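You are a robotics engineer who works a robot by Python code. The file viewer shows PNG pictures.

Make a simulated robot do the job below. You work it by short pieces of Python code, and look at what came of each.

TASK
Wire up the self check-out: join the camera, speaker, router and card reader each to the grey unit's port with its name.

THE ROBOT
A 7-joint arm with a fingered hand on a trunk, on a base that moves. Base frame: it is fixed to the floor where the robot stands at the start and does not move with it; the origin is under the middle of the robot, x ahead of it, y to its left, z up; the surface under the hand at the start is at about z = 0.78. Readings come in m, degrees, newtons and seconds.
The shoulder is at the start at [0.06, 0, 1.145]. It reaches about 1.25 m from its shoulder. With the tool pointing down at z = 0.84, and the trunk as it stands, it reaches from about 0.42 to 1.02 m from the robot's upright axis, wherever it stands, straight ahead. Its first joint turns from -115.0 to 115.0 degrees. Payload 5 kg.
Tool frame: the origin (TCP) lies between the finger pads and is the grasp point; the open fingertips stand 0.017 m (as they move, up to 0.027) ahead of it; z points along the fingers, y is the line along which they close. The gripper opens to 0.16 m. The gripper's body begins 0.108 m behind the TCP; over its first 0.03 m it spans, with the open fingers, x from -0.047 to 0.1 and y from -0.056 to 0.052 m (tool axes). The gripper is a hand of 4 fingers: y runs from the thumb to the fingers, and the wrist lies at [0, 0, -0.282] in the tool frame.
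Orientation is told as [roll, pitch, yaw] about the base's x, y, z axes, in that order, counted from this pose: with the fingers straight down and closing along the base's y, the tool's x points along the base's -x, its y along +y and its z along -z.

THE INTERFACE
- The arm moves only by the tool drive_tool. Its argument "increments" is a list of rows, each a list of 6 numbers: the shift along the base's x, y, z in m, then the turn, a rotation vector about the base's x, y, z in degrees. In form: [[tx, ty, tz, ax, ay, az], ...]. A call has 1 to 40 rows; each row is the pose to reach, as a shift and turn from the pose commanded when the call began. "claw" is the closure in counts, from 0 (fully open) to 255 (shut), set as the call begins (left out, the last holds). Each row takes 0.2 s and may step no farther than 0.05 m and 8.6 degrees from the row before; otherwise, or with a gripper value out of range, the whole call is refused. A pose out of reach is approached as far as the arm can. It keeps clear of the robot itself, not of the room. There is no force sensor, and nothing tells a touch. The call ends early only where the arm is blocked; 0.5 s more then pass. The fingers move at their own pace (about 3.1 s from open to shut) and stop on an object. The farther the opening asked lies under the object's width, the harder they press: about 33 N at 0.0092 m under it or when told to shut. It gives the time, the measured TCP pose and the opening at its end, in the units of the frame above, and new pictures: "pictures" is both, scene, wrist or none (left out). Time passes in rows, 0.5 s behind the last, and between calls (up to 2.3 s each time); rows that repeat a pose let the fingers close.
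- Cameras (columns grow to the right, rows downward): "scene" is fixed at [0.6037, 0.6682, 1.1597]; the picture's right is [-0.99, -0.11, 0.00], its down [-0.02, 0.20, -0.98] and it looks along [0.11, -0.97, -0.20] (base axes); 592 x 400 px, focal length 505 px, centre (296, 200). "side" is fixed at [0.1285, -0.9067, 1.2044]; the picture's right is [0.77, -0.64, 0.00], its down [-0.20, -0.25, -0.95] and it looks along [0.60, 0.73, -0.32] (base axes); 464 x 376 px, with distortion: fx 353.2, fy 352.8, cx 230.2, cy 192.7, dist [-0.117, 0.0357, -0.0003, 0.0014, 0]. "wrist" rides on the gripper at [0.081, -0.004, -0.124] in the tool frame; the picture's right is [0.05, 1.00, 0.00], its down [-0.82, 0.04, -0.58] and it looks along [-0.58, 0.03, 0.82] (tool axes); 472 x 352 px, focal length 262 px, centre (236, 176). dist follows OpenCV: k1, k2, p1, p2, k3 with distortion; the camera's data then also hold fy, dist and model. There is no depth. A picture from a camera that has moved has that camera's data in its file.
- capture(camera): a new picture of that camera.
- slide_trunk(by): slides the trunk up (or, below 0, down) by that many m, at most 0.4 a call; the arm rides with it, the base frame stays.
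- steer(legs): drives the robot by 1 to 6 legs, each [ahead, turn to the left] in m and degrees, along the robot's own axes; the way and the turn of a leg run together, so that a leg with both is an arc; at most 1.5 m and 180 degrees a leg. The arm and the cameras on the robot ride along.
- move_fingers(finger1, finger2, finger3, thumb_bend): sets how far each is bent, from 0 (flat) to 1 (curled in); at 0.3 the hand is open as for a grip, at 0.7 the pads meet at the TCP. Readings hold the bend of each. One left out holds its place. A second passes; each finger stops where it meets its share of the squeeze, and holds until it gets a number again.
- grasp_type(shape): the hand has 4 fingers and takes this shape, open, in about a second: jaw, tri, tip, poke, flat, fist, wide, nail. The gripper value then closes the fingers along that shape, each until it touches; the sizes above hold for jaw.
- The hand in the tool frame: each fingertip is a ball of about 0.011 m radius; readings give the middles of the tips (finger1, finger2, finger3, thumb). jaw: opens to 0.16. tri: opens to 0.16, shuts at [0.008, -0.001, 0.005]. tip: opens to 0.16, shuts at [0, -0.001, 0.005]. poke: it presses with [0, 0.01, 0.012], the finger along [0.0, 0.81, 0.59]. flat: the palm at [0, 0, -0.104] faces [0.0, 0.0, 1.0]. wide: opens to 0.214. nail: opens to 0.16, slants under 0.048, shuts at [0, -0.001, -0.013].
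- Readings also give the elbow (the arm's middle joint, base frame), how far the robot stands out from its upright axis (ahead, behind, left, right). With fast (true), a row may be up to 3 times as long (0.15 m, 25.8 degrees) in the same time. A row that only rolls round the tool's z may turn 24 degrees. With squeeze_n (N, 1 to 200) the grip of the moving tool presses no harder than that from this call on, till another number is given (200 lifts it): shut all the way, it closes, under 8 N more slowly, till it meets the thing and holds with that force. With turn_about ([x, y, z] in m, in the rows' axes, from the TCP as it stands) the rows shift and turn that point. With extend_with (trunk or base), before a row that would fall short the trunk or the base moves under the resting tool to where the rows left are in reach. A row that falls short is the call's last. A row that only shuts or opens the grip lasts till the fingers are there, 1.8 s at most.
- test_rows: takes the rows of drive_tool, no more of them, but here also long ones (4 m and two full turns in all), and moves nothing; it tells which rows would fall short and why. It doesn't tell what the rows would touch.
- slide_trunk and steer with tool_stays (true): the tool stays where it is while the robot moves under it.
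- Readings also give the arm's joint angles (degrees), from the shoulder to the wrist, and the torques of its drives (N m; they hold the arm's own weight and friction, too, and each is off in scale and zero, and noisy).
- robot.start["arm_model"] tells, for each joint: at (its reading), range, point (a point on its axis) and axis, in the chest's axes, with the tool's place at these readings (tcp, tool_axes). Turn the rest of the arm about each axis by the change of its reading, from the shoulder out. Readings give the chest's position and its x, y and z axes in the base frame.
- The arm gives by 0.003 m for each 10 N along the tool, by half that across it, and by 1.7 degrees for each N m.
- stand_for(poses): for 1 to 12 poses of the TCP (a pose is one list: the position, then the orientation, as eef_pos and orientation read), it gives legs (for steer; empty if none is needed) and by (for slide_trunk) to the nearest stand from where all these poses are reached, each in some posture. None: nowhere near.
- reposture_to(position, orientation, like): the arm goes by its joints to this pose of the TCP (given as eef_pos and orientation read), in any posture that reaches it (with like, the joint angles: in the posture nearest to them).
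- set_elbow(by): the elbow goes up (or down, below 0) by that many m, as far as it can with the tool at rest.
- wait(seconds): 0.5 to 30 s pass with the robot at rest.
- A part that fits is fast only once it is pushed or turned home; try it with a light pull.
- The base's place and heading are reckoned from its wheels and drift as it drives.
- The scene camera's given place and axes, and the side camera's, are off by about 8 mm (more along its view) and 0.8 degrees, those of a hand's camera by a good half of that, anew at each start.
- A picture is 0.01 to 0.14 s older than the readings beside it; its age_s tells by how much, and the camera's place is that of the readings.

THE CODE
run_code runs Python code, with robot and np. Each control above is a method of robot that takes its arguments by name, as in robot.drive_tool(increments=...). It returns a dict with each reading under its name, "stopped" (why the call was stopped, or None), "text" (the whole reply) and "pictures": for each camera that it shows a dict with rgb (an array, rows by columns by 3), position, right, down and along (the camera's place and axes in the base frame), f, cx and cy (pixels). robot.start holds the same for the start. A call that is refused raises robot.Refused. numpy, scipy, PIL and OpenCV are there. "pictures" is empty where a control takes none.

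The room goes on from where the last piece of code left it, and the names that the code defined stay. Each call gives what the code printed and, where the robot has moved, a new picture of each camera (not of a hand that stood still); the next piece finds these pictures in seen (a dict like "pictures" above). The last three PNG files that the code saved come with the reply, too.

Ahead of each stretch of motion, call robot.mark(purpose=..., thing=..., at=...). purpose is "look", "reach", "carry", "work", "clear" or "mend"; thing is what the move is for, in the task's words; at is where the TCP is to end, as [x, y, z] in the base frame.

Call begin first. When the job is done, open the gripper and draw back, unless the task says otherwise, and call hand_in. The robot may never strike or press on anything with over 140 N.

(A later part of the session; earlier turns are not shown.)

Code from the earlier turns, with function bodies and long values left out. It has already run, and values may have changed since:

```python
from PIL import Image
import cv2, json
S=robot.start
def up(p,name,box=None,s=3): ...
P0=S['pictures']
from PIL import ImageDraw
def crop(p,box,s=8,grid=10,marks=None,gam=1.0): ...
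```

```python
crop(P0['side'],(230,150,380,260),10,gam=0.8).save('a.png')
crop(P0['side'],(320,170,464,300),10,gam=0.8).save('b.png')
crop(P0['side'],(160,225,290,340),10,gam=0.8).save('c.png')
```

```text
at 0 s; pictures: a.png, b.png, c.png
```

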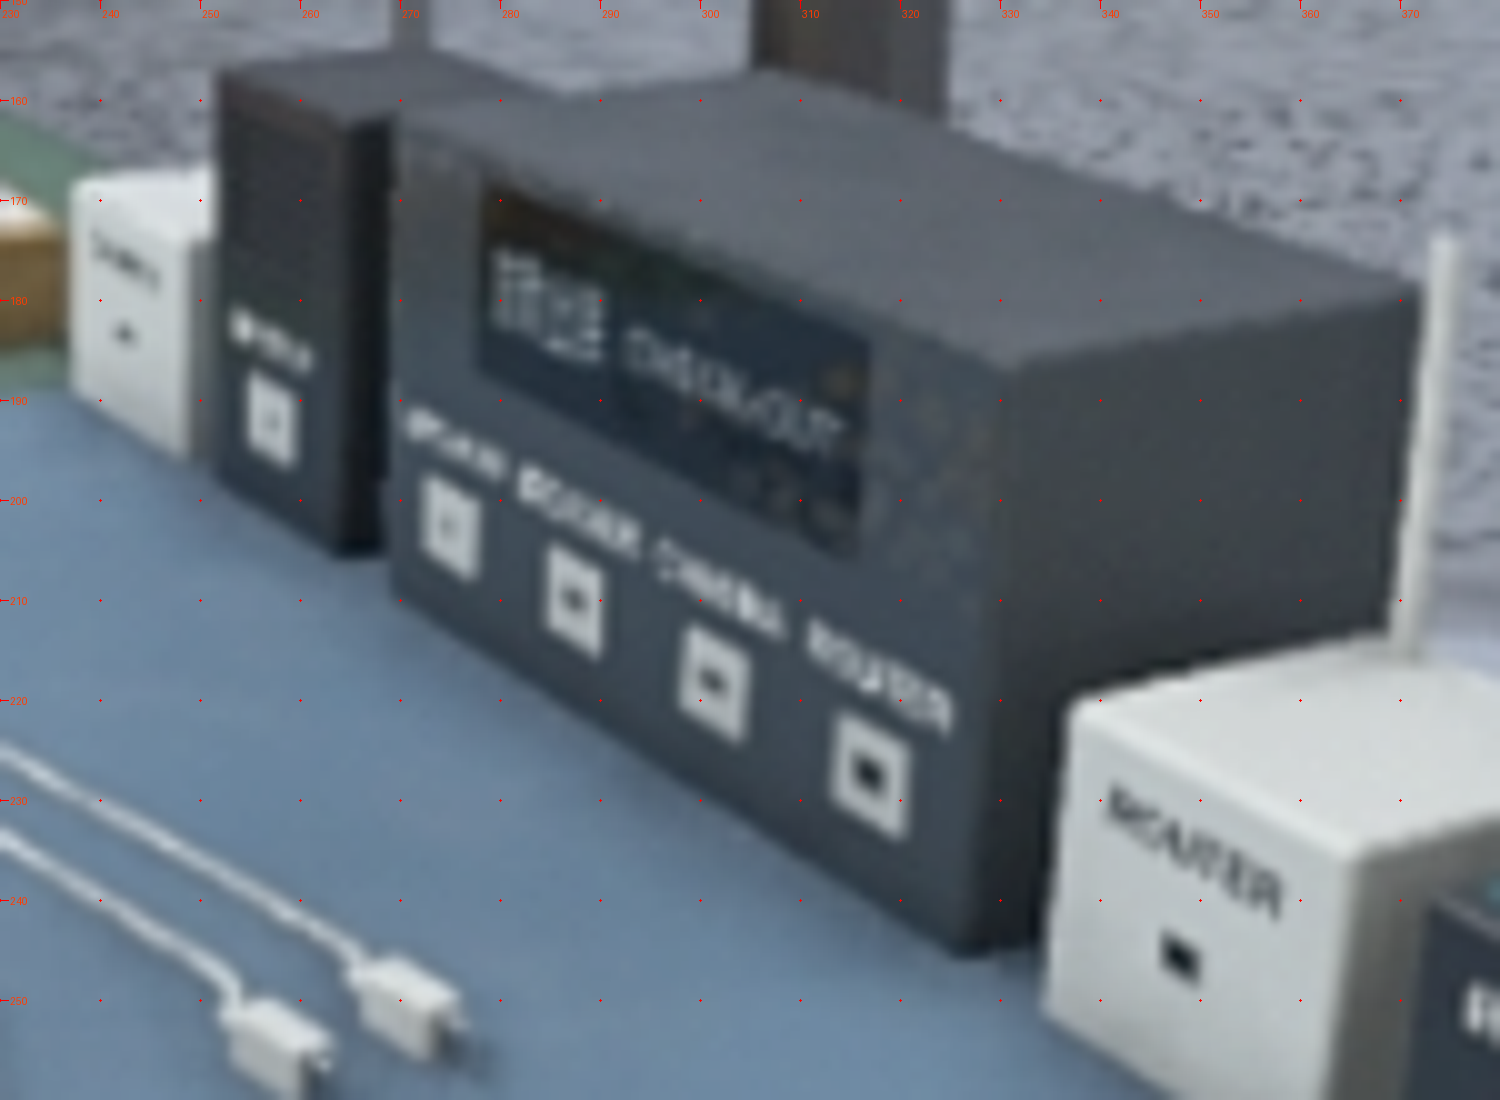

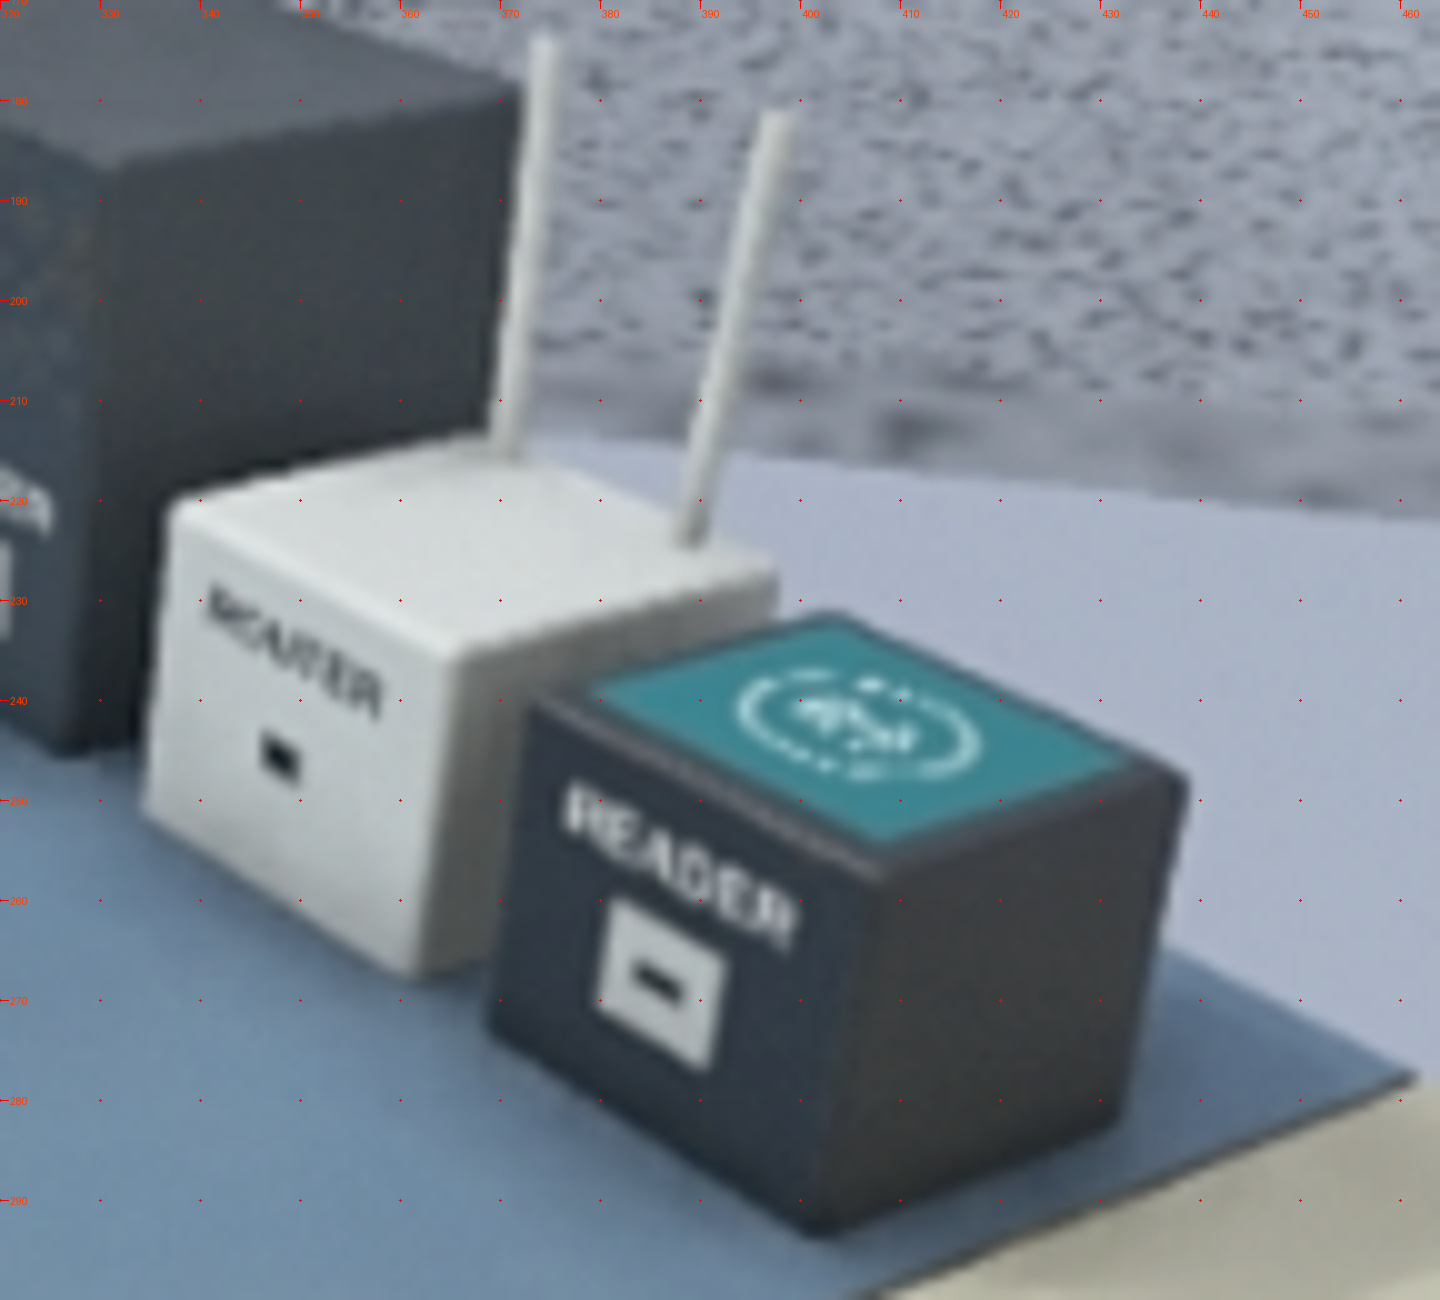

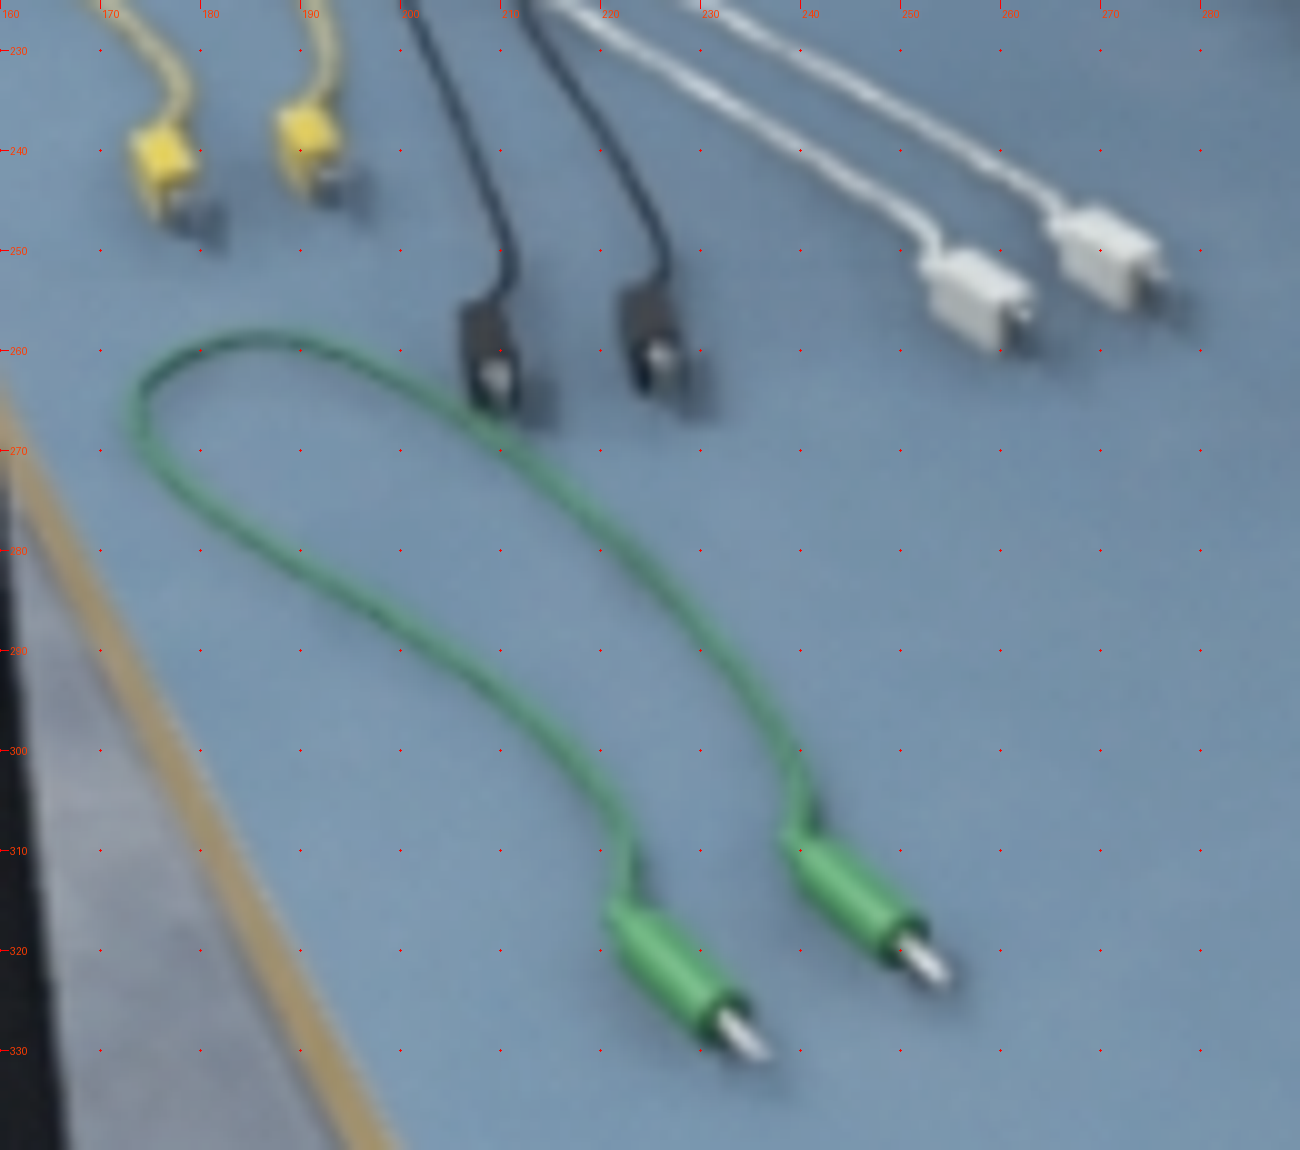

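```python
from scipy.spatial.transform import Rotation as Rot
from scipy.optimize import least_squares
np.set_printoptions(precision=4,suppress=True,linewidth=150)
R0=np.diag([-1.,1,-1])
def Rtool(o): return Rot.from_euler('xyz',o,degrees=True).as_matrix()@R0
def ori(R): return Rot.from_matrix(R@R0.T).as_euler('xyz',degrees=True)
def camR(p):
    M=np.array([p['right'],p['down'],p['along']]).T
    u,_,vt=np.linalg.svd(M); return u@vt
def camT(p,d=None):
    R=camR(p);c=np.array(p['position'],float)
    if d is not None:
        c=c+R@d[:3]; R=R@Rot.from_rotvec(d[3:6]).as_matrix()
    return R,c
def proj(p,X,d=None):
    R,c=camT(p,d); Y=(np.atleast_2d(X)-c)@R
    x=Y[:,0]/Y[:,2];y=Y[:,1]/Y[:,2]
    if 'dist' in p and p['dist'] is not None:
        k1,k2,p1,p2,k3=p['dist'];r2=x*x+y*y;g=1+k1*r2+k2*r2*r2+k3*r2**3
        x,y=x*g+2*p1*x*y+p2*(r2+2*x*x),y*g+p1*(r2+2*y*y)+2*p2*x*y
    o=np.stack([p['f']*x+p['cx'],p.get('fy',p['f'])*y+p['cy']],1)
    return o[0] if np.ndim(X)==1 else o
def ray(p,uv,d=None):
    R,c=camT(p,d)
    x=(uv[0]-p['cx'])/p['f'];y=(uv[1]-p['cy'])/p.get('fy',p['f'])
    if 'dist' in p and p['dist'] is not None:
        x,y=cv2.undistortPoints(np.array([[[x,y]]],float),np.eye(3),np.array(p['dist'],float))[0,0]
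    v=R@np.array([x,y,1.]);return c,v/np.linalg.norm(v)
def onz(p,uv,z,d=None):
    c,v=ray(p,uv,d);return c+v*(z-c[2])/v[2]
def tri(rs):
    A=np.zeros((3,3));b=np.zeros(3)
    for c,v in rs:
        M=np.eye(3)-np.outer(v,v);A+=M;b+=M@c
    return np.linalg.solve(A,b)
PIC={'sc0':P0['scene'],'w0':P0['wrist'],'sd0':P0['side']}
KIND=lambda k:'scene' if k.startswith('sc') else 'side' if k.startswith('sd') else 'wrist'
OBS={'sc0':dict(Uspk=(174.3,282.2),Urdr=(196.3,269.2),Ucam=(215.6,258.0),Urtr=(232.9,248.0),rtr=(257.4,233.5),rdr=(277.3,222.0),spk=(128.9,308.8),cam=(71.3,342.4),sTL=(173.8,218.3),sBL=(175.8,251.8),sTR=(228.2,196.8),sBR=(229,225.5),a1=(211.7,169.6),a2=(226.9,165.6)),
'w0':dict(Uspk=(330.5,239.4),Urdr=(306,233),Ucam=(280.5,226.6),Urtr=(254.1,219.9),rtr=(207.2,207.8),rdr=(158.1,195.4),sBR=(260,238),sTR=(262.3,260.5),sBL=(333,255.5),sTL=(341.5,277.5),a1=(204,293.2),a2=(171.5,287),g1t=(196,32.8),g2t=(193.8,57.3)),
'sd0':dict(Uspk=(275,202.7),Urdr=(287.5,209.8),Ucam=(301.3,218),Urtr=(317,227.2),rtr=(348,245.7),rdr=(385.8,268.3),spk=(257.2,192),cam=(242.4,183.3),a1=(374.5,173.5),a2=(397.5,181.3),sTL=(278,167.8),sBL=(277.8,187),sTR=(317,184.5),sBR=(315.5,205.5),g1t=(236.5,330.5),g2t=(254.8,323))}
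# plug body centres
for n,a,b,c in [('w1',(297.2,266.7),(271.8,164.8),(270.6,250.6)),('w2',(315.3,267.9),(276.8,150.2),(257.8,254.9)),('k1',(349.6,275.7),(300.6,119.7),(225,258.8)),('k2',(367.3,279.6),(314.5,103.8),(208.9,260.7)),('y1',(352.1,303.4),None,(191,239.8)),('y2',(373.8,307.5),(382,105),(176.3,241.8)),('g2',(393.9,249.1),(208.5,59.5),(245.8,315.3)),('g1',(410.8,250.1),(211,35.6),(228,322.3))]:
    OBS['sc0'][n]=a;OBS['sd0'][n]=c
    if b:OBS['w0'][n]=b
D={k:np.zeros(6) for k in('scene','side','wrist')}
def BA(verbose=True):
    global D,PT
    names=sorted({n for o in OBS.values() for n in o if sum(n in q for q in OBS.values())>1})
    X0=[tri([ray(PIC[k],o[n],D[KIND(k)]) for k,o in OBS.items() if n in o]) for n in names]
    sg={'scene':np.r_[.005,.005,.01,[np.radians(.5)]*3],'side':np.r_[.005,.005,.01,[np.radians(.5)]*3],'wrist':np.r_[.003,.003,.004,[np.radians(.3)]*3]}
    ks=list(D)
    def f(x):
        d={k:x[6*i:6*i+6] for i,k in enumerate(ks)};X=dict(zip(names,x[18:].reshape(-1,3)))
        r=[d[k]/sg[k] for k in ks]
        for k,o in OBS.items():
            ns=[n for n in o if n in X]
            r.append(((proj(PIC[k],np.array([X[n] for n in ns]),d[KIND(k)])-np.array([o[n] for n in ns]))/.3).ravel())
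        return np.concatenate(r)
    s=least_squares(f,np.r_[np.concatenate([D[k] for k in ks]),np.ravel(X0)],loss='soft_l1',x_scale=.01)
    D={k:s.x[6*i:6*i+6] for i,k in enumerate(ks)};PT=dict(zip(names,s.x[18:].reshape(-1,3)))
    if verbose:
        for k in ks:print(k,D[k][:3],np.degrees(D[k][3:]))
        for n in names:print(n,PT[n],[ (k,np.round(proj(PIC[k],PT[n],D[KIND(k)])-o[n],1).tolist()) for k,o in OBS.items() if n in o])
BA()
```

```text
scene [-0.0026  0.0026  0.006 ] [-0.2568  0.2384  1.1057]
side [ 0.0065 -0.002   0.001 ] [0.4615 0.1955 0.5368]
wrist [ 0.001  -0.0018 -0.0034] [ 0.1248  0.1536 -0.3226]
Ucam [ 0.8862 -0.321   0.8222] [('sc0', [0.0, 0.0]), ('w0', [0.0, 0.1]), ('sd0', [0.0, 0.1])]
Urdr [ 0.9062 -0.2506  0.8223] [('sc0', [0.1, 0.1]), ('w0', [-0.1, 0.2]), ('sd0', [-0.1, 0.0])]
Urtr [ 0.8658 -0.3914  0.8225] [('sc0', [-0.1, -0.1]), ('w0', [-0.0, -0.0]), ('sd0', [-0.1, 0.1])]
Uspk [ 0.9261 -0.1801  0.8222] [('sc0', [0.0, 0.0]), ('w0', [-0.1, -0.0]), ('sd0', [-0.0, -0.2])]
a1 [ 0.9351 -0.5016  0.9819] [('sc0', [0.2, 0.0]), ('w0', [0.2, 0.2]), ('sd0', [0.1, 0.2])]
a2 [ 0.9153 -0.5702  0.9816] [('sc0', [-0.0, 0.0]), ('w0', [-0.0, -0.1]), ('sd0', [0.0, -0.1])]
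cam [0.9931 0.0522 0.8217] [('sc0', [0.0, 0.0]), ('sd0', [0.0, -0.1])]
g1 [ 0.4636 -0.5034  0.7885] [('sc0', [-0.0, -0.1]), ('w0', [0.1, 0.0]), ('sd0', [0.0, 0.1])]
g1t [ 0.461  -0.5295  0.7881] [('w0', [-0.1, 0.1]), ('sd0', [-0.1, 0.0])]
g2 [ 0.5025 -0.5082  0.788 ] [('sc0', [0.0, 0.2]), ('w0', [-0.1, -0.0]), ('sd0', [0.0, -0.2])]
g2t [ 0.5005 -0.5347  0.787 ] [('w0', [0.0, -0.0]), ('sd0', [0.0, -0.0])]
k1 [ 0.6071 -0.3184  0.7901] [('sc0', [0.1, -0.0]), ('w0', [0.1, 0.1]), ('sd0', [0.1, 0.1])]
k2 [ 0.5722 -0.2983  0.7898] [('sc0', [-0.0, 0.1]), ('w0', [-0.3, 0.0]), ('sd0', [-0.4, -0.3])]
rdr [ 0.7993 -0.6238  0.8228] [('sc0', [-0.1, -0.0]), ('w0', [-0.0, -0.1]), ('sd0', [-0.0, -0.0])]
rtr [ 0.8319 -0.5093  0.8229] [('sc0', [-0.0, 0.0]), ('w0', [-0.1, 0.1]), ('sd0', [-0.1, 0.0])]
sBL [ 0.9234 -0.191   0.8771] [('sc0', [-0.1, -0.1]), ('w0', [-0.1, -0.0]), ('sd0', [-0.3, 0.1])]
sBR [ 0.8692 -0.3796  0.8781] [('sc0', [-0.1, -0.4]), ('w0', [0.2, -0.0]), ('sd0', [0.1, 1.0])]
sTL [ 0.9224 -0.1906  0.9399] [('sc0', [0.0, 0.1]), ('w0', [-0.1, 0.1]), ('sd0', [-0.2, -0.1])]
sTR [ 0.8682 -0.3799  0.9409] [('sc0', [-0.1, -0.0]), ('w0', [-0.0, -0.5]), ('sd0', [0.1, -0.5])]
spk [ 0.9603 -0.0625  0.8217] [('sc0', [0.0, 0.0]), ('sd0', [0.0, -0.0])]
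w1 [ 0.7192 -0.3627  0.7916] [('sc0', [0.1, 0.0]), ('w0', [0.2, 0.1]), ('sd0', [0.2, 0.1])]
w2 [ 0.68   -0.3571  0.7915] [('sc0', [0.1, 0.1]), ('w0', [0.1, -0.1]), ('sd0', [0.3, -0.1])]
y1 [ 0.6027 -0.1778  0.7908] [('sc0', [-0.0, -0.0]), ('sd0', [-0.0, 0.0])]
y2 [ 0.5657 -0.1633  0.7907] [('sc0', [-0.2, -0.1]), ('w0', [0.2, -0.3]), ('sd0', [0.1, 0.1])]
at 0 s; pictures: none, as the robot has not moved
```

```python
ports=['cam','spk','Uspk','Urdr','Ucam','Urtr','rtr','rdr']
Q=np.array([PT[n] for n in ports]);m=Q.mean(0);u,s,vt=np.linalg.svd(Q[:,:2]-m[:2]);T=np.r_[vt[0]*np.sign(vt[0][1]),0];N=np.array([T[1],-T[0],0]);Z=np.array([0,0,1.])
print(T,N,np.degrees(np.arctan2(N[1],N[0])));print(np.c_[(Q-m)@T,(Q-m)@N])
def rect(p,o,ex,ey,w,h,res,d=None,gam=1.0,grid=None):
    xs=np.arange(-w/2,w/2,res)+res/2;ys=np.arange(-h/2,h/2,res)+res/2
    G=o+xs[None,:,None]*ex+ys[:,None,None]*ey
    uv=proj(p,G.reshape(-1,3),d).reshape(len(ys),len(xs),2).astype(np.float32)-.5
    a=cv2.remap(p['rgb'],uv[...,0],uv[...,1],cv2.INTER_CUBIC)
    if gam!=1: a=(255*(a/255.)**gam).astype(np.uint8)
    if grid:
        a=a.copy()
        for gx in np.arange(-int(w/2/grid),int(w/2/grid)+1):
            for gy in np.arange(-int(h/2/grid),int(h/2/grid)+1):
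                cv2.circle(a,(int(round((gx*grid+w/2)/res-.5)),int(round((gy*grid+h/2)/res-.5))),2 if gx==0 and gy==0 else 1,(255,0,0),-1)
    return a
rows=[np.hstack([rect(PIC[k],PT[n],-T,-Z,.04,.04,.0002,D[KIND(k)],grid=.005) for n in ports]) for k in PIC]
Image.fromarray(np.vstack(rows)).save('a.png')
ex=np.array([0,-1.,0]);ey=np.array([-1.,0,0])
Image.fromarray(np.vstack([rect(PIC[k],np.array([.7,-.2,.785]),ex,ey,1.0,.6,.0008,D[KIND(k)],grid=.1) for k in ('sc0','w0')])).save('b.png')
rows=[np.hstack([rect(PIC[k],PT[n],ex,ey,.08,.06,.0002,D[KIND(k)],grid=.01,gam=.8) for n in ns]) for k in ['w0'] for ns in (['w1','w2','k1','k2'],['y1','y2','g1','g2'])]
Image.fromarray(np.vstack(rows)).save('c.png')
```

```text
[0.2756 0.9613 0.    ] [ 0.9613 -0.2756  0.    ] -16.000487034952865
[[ 0.3517  0.    ]
 [ 0.2324  0.0002]
 [ 0.1099 -0.0003]
 [ 0.0366 -0.    ]
 [-0.0365  0.0002]
 [-0.1099 -0.    ]
 [-0.2325 -0.0002]
 [-0.3516  0.0001]]
at 0 s; pictures: a.png, b.png, c.png
```

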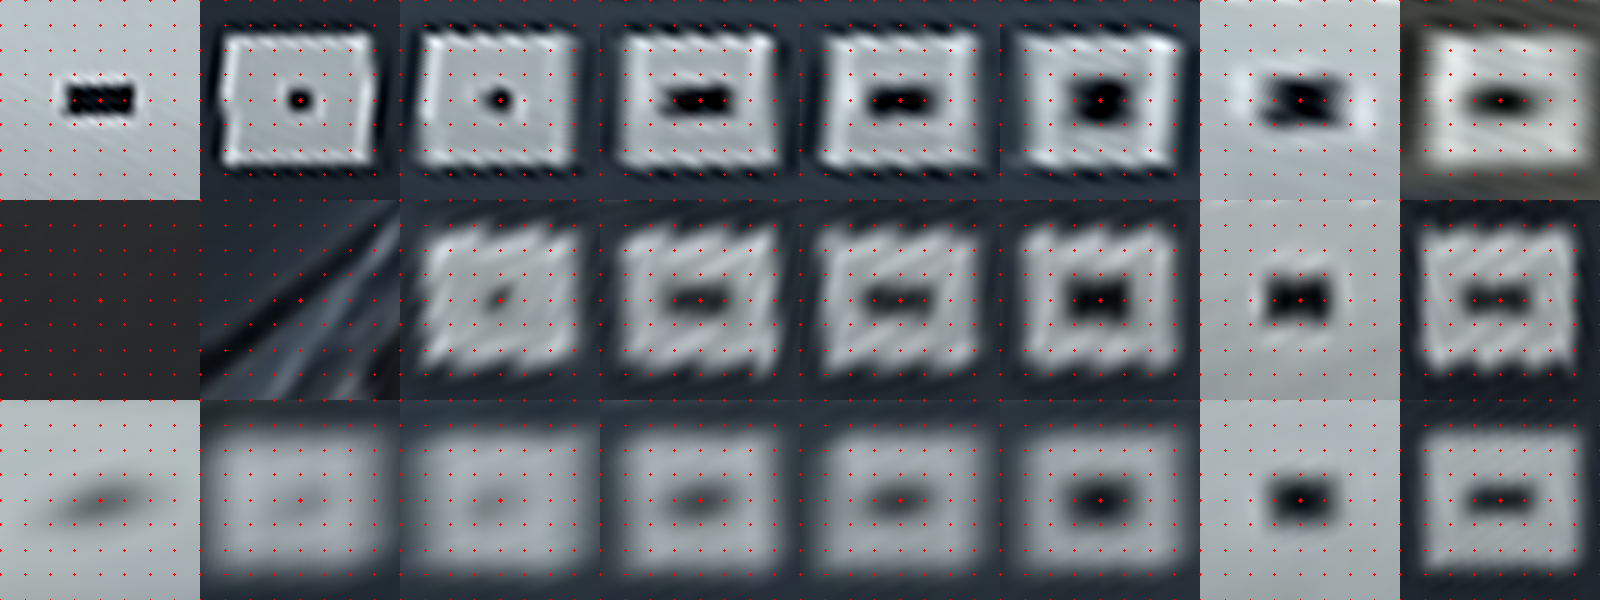

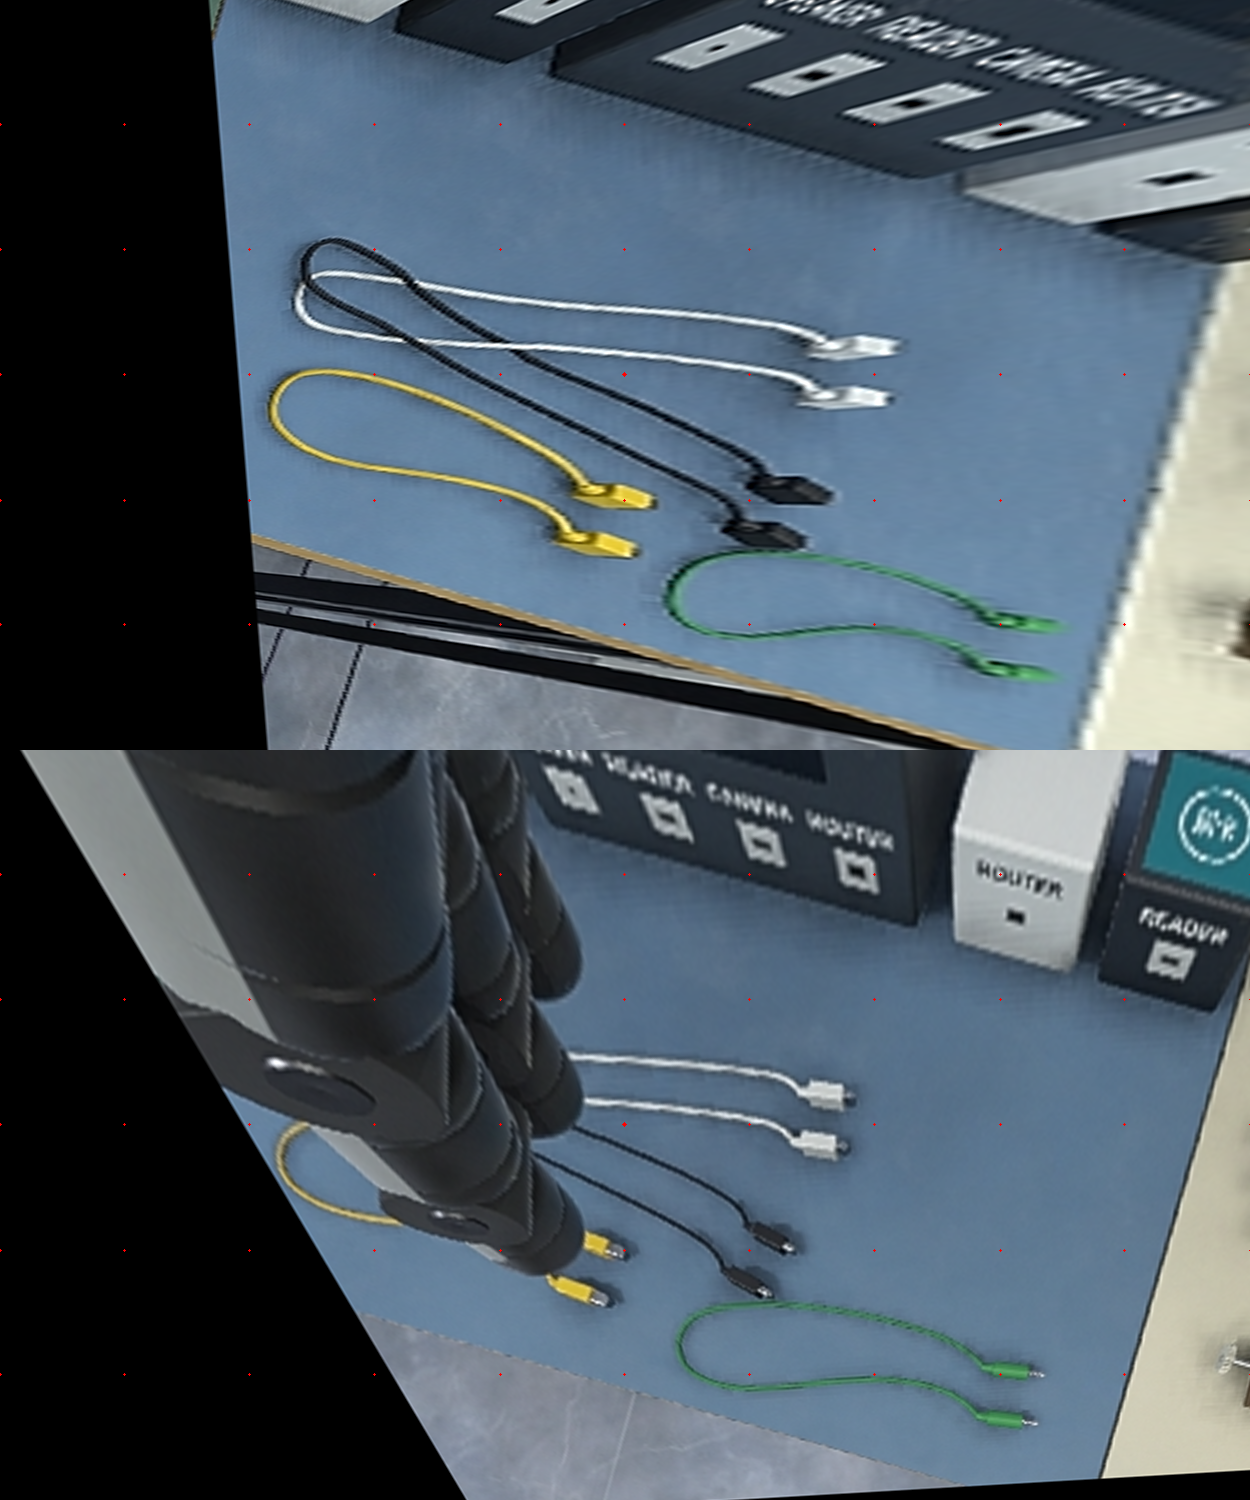

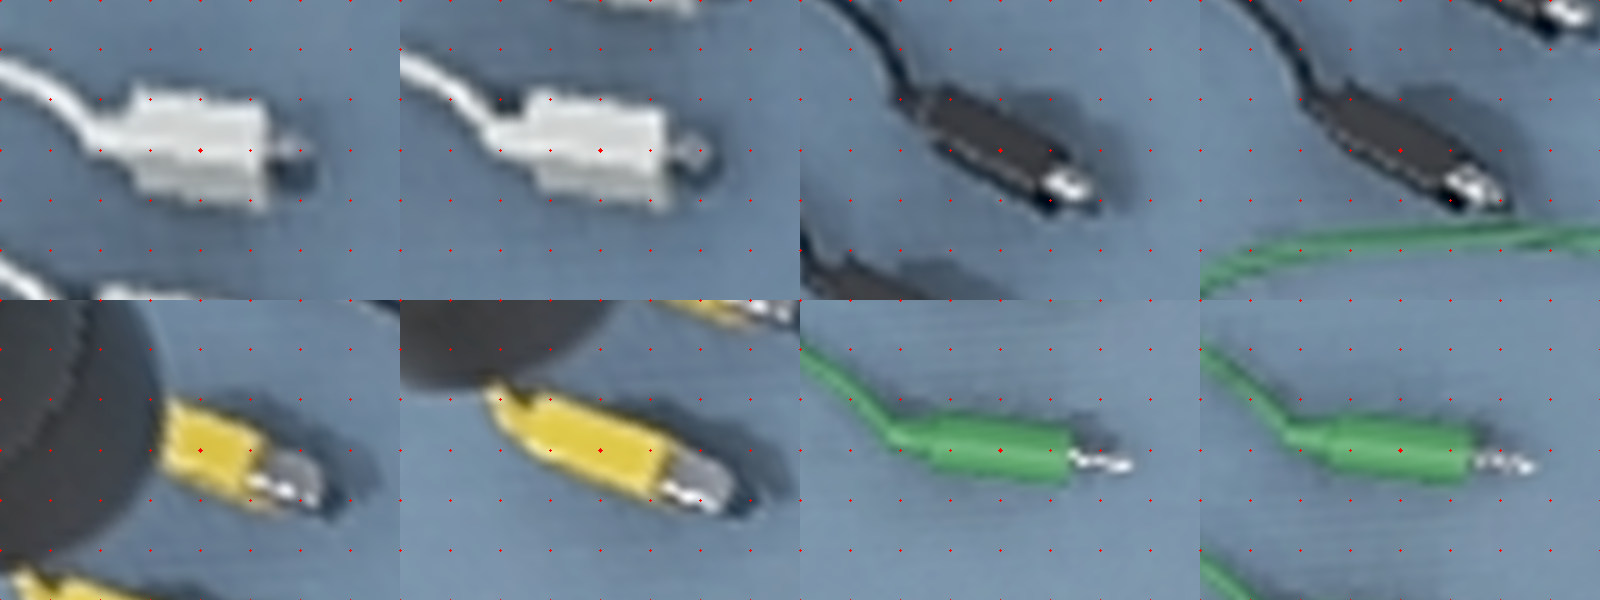

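```python
def show(r,keys=('t','stopped','eef_pos','orientation','gripper_width','bend','fingertips','joint angles','joint torques')):
    print({k:r.get(k) for k in keys})
robot.mark(purpose='reach',thing='white cable plug for the camera',at=[0.68,-0.355,0.80])
r=robot.move_fingers(finger1=1.0,finger2=0.6,finger3=1.0,thumb_bend=0.6)
print(r['text'])
```

```text
t: 1.4
eef_pos: [0.4846, -0.4584, 1.1721]
orientation: [-0.1, 0.0, 0.0]
gripper_width: 0.0709
shape: fingers
bend: [0.6, 0.53, 0.6, 0.6]
fingertips: [[0.0296, 0.0265, 0.0109], [0.0001, 0.0429, 0.0112], [-0.0305, 0.0268, 0.0111], [-0.0004, -0.053, 0.0109]]
joint angles: [62.1, 17.9, 18.6, 97.7, -6.3, 65.3, -131.8]
joint torques: [0.92, -31.63, -4.17, -16.13, 0.06, -0.37, -0.39]
elbow: [0.161, -0.1654, 1.6065]
trunk travel left (down, up): [-0.5, 0.49]
robot x, y, heading: [-0.0018, -0.0005, -0.1]
stands out: [0.55, 0.31, 0.35, 0.543]
chest position: [0.0005, 0.0004, 1.1444]
chest axes: [[1.0, 0.0, 0.0], [0.0, 1.0, 0.0001], [0.0, -0.0001, 1.0]]
at 1 s; pictures: scene, wrist, side
```

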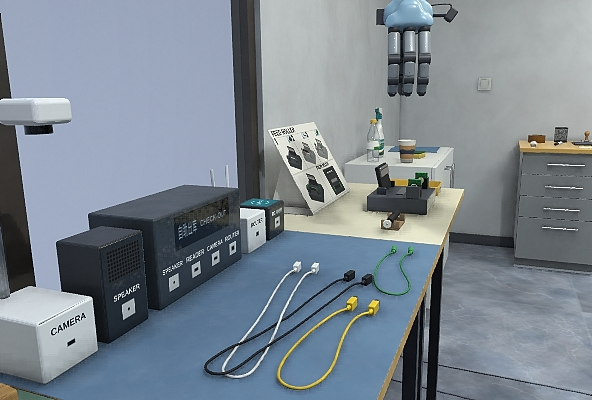

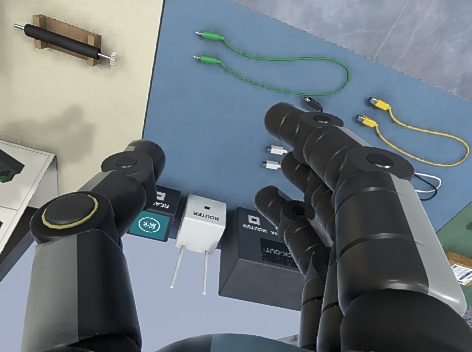

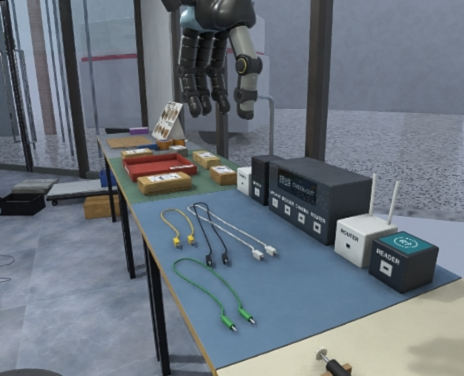

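```python
c=robot.capture(camera='wrist');print(c.keys());print(c['text'])
c2=robot.capture(camera='scene');c3=robot.capture(camera='side')
up(c['pictures']['wrist'],'a.png',None,2.5)
crop(c2['pictures']['scene'],(360,0,470,110),6).save('b.png')
crop(c3['pictures']['side'],(160,0,290,130),6).save('c.png')
```

```text
dict_keys(['stopped', 'text', 'taken', 'pictures'])
taken
at 1 s; pictures: a.png, b.png, c.png
```

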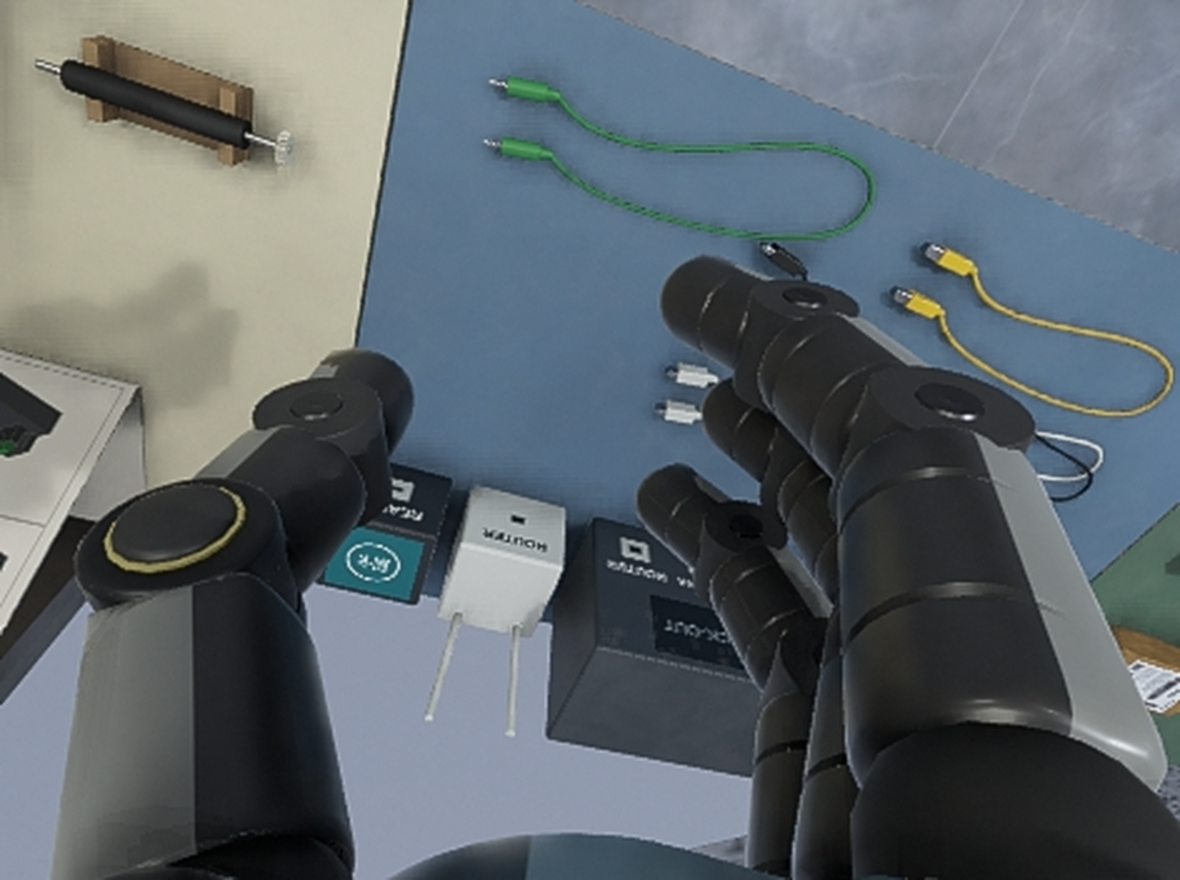

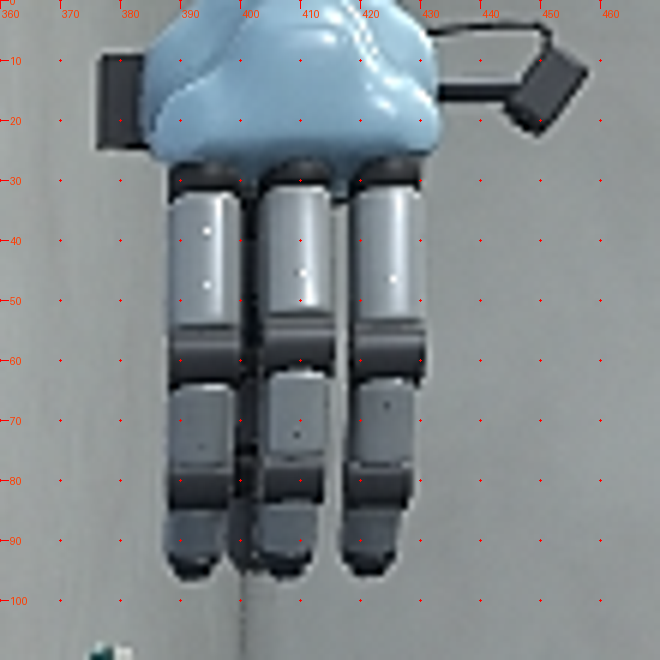

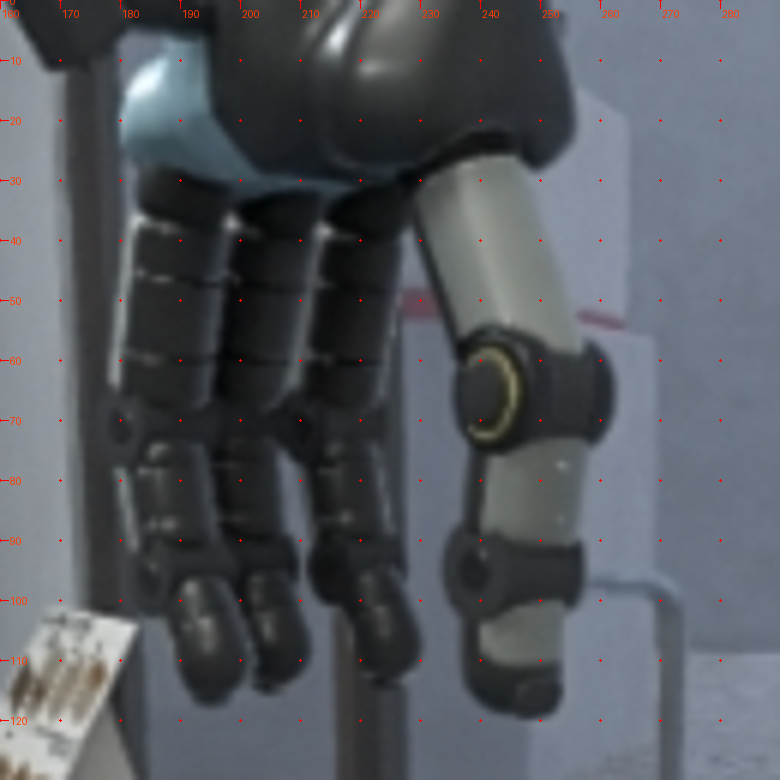

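```python
from scipy.spatial.transform import Slerp
from scipy.interpolate import CubicSpline, PchipInterpolator
CP=np.array([0.485,-0.4583,1.172]);CR=Rtool([0,0,0]);LAST=S;NP=[0]
def Rg(yaw,pitch=35,roll=0): return Rtool([roll,-pitch,yaw])
def plan(wps,v=.04,w=7.,hold=0,ease=True):
    """wps: list of (pos,R); smooth path through them from the commanded pose"""
    Ps=[CP]+[np.array(p,float) for p,_ in wps];Rs=[CR]+[R for _,R in wps]
    rv=[Rot.from_matrix(R@CR.T).as_rotvec(degrees=True) for R in Rs]
    c=[0]
    for i in range(1,len(Ps)):
        c.append(c[-1]+max(np.linalg.norm(Ps[i]-Ps[i-1])/(v[i-1] if np.ndim(v) else v),np.degrees(Rot.from_matrix(Rs[i]@Rs[i-1].T).magnitude())/w,1e-3))
    f=PchipInterpolator(c,np.c_[np.array(Ps)-CP,rv])
    n=max(1,int(np.ceil(c[-1]+(1.5 if ease and c[-1]>2 else 0))))
    while True:
        sp=np.ones(n)
        if ease and n>3: sp[0]=sp[-1]=.4;sp[1]=sp[-2]=.85
        rows=f(np.cumsum(sp)/sp.sum()*c[-1]);a=np.vstack([np.zeros(6),rows])
        dr=np.degrees((Rot.from_rotvec(a[1:,3:],degrees=True)*Rot.from_rotvec(a[:-1,3:],degrees=True).inv()).magnitude())
        if np.linalg.norm(np.diff(a[:,:3],axis=0),axis=1).max()<.049 and dr.max()<8.5:break
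        n+=1
    return np.vstack([rows]+[rows[-1:]]*hold).tolist()
def keep(r):
    global LAST
    LAST=r
    if r.get('pictures'):
        NP[0]+=1
        for c,k in(('wrist','w'),('scene','sc'),('side','sd')):
            if c in r['pictures']:PIC[k+str(NP[0])]=r['pictures'][c]
def go(wps,v=.04,w=7.,hold=0,ease=True,quiet=False,**kw):
    global CP,CR
    rows=plan(wps,v,w,hold,ease)
    r=robot.drive_tool(increments=rows,**kw)
    CP=np.array(wps[-1][0],float);CR=wps[-1][1];keep(r)
    if not quiet or r['stopped']:
        show(r);print('rows',len(rows),'err mm',np.round((np.array(r['eef_pos'])-CP)*1e3,1),'deg',np.round(Rot.from_matrix(Rtool(r['orientation'])@CR.T).as_rotvec(degrees=True),2))
    return r
def snap(cams=('wrist','scene','side')):
    NP[0]+=1
    for c in cams: PIC[{'wrist':'w','scene':'sc','side':'sd'}[c]+str(NP[0])]=robot.capture(camera=c)['pictures'][c]
    print('snap',NP[0]);return NP[0]
wp=[([0.63,-0.40,0.95],Rg(-45,15))]
print(robot.test_rows(increments=plan(wp+[([0.68,-0.33,0.85],Rg(-95.5)),([0.665,-0.353,0.80],Rg(-95.5))]))['text'])
r=go(wp);n=snap()
up(PIC['w%d'%n],'a.png',None,3)
```

```text
every row is in reach
fingertips at the last pose, as now bent (base frame): [[0.694, -0.338, 0.774], [0.706, -0.364, 0.79], [0.689, -0.387, 0.808], [0.612, -0.354, 0.791]]
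{'t': 3.7, 'stopped': None, 'eef_pos': [0.629, -0.4014, 0.9494], 'orientation': [-0.1, -15.0, -45.0], 'gripper_width': 0.0339, 'bend': [0.92, 0.6, 0.92, 0.6], 'fingertips': [[0.03, -0.0261, -0.0347], [-0.0005, 0.0304, 0.0072], [-0.0299, -0.026, -0.0344], [-0.0005, -0.0333, 0.0038]], 'joint angles': [36.3, 31.4, 3.1, 109.0, -10.7, 25.2, -69.8], 'joint torques': [0.65, -37.9, -4.78, -13.38, -0.03, -1.02, -0.42]}
rows 9 err mm [-1.  -1.4 -0.6] deg [-0.07  0.07 -0.03]
snap 1
at 4 s; pictures: scene, wrist, side, a.png
```

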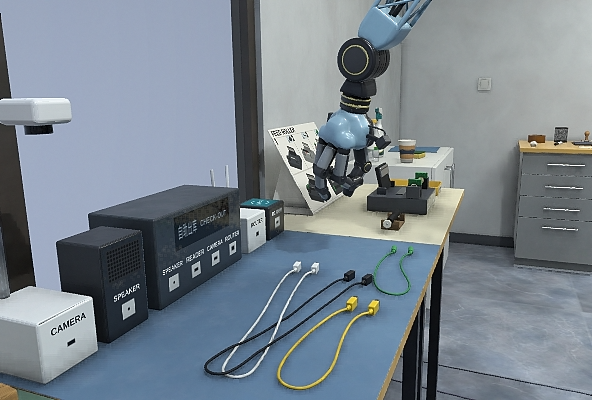

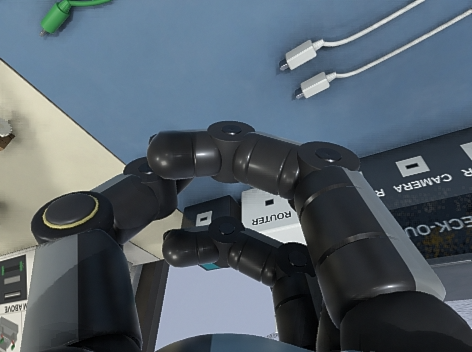

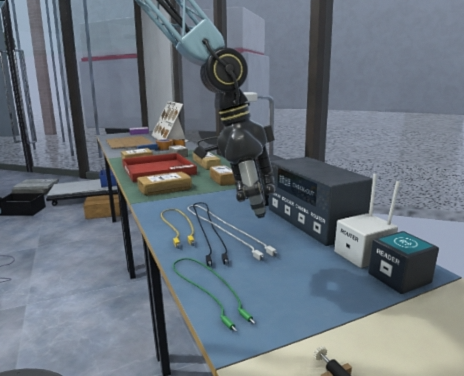

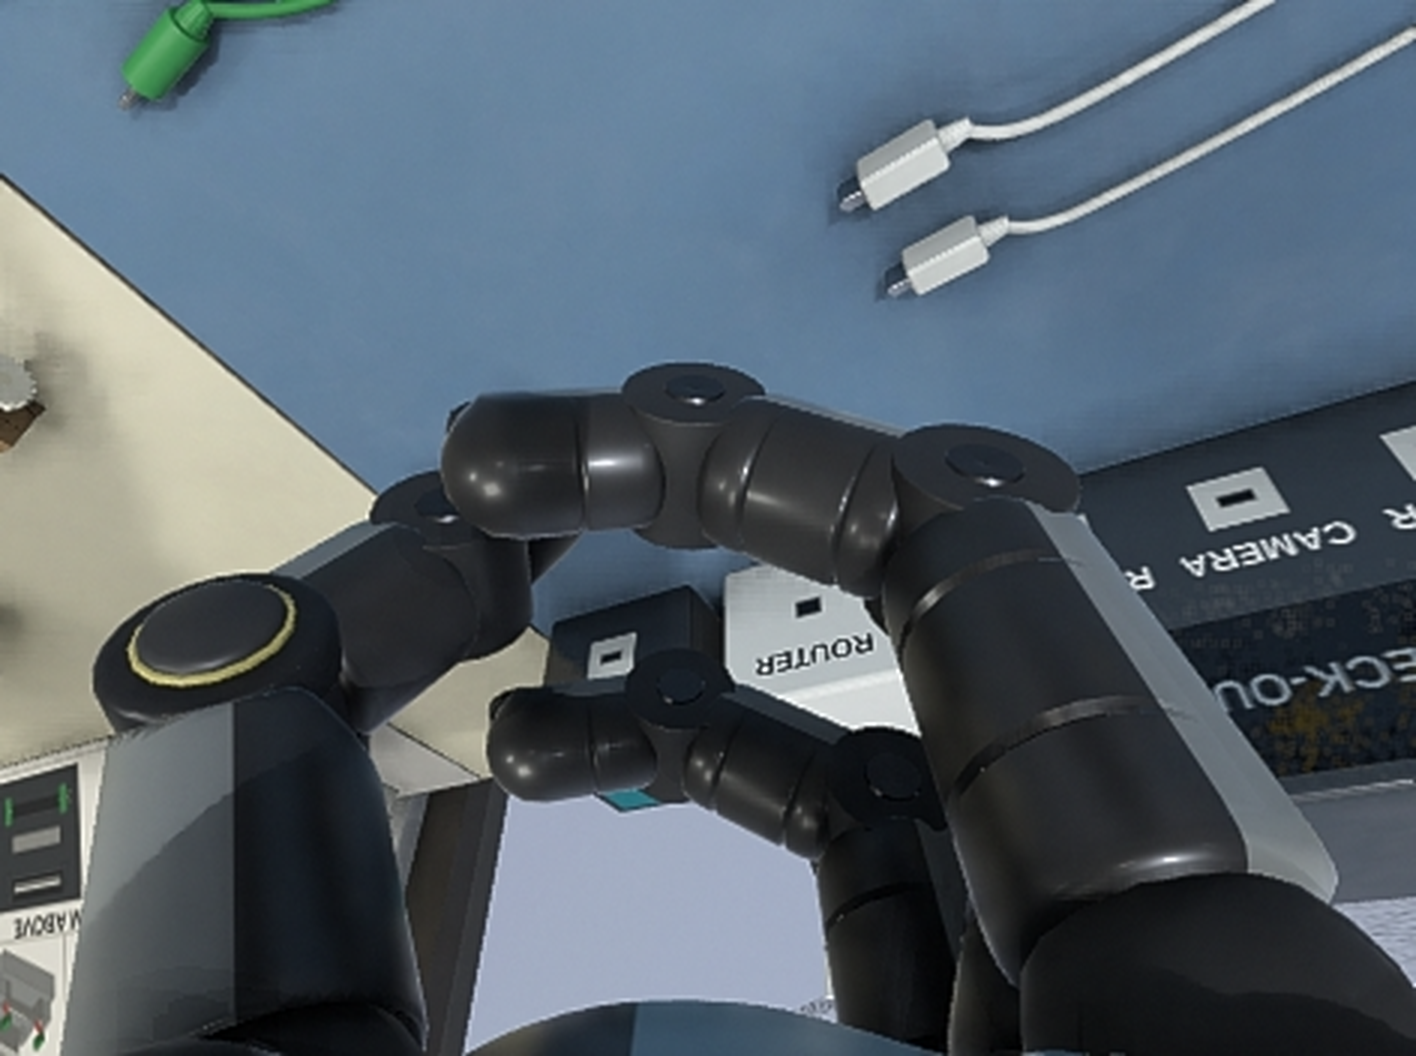

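```python
crop(PIC['w1'],(270,30,345,108),16,grid=5,gam=.8).save('a.png')
crop(PIC['w1'],(380,135,472,200),12,grid=5,gam=.8).save('b.png')
crop(PIC['w1'],(180,185,300,235),12,grid=5,gam=.8).save('c.png')
```

```text
at 4 s; pictures: a.png, b.png, c.png
```

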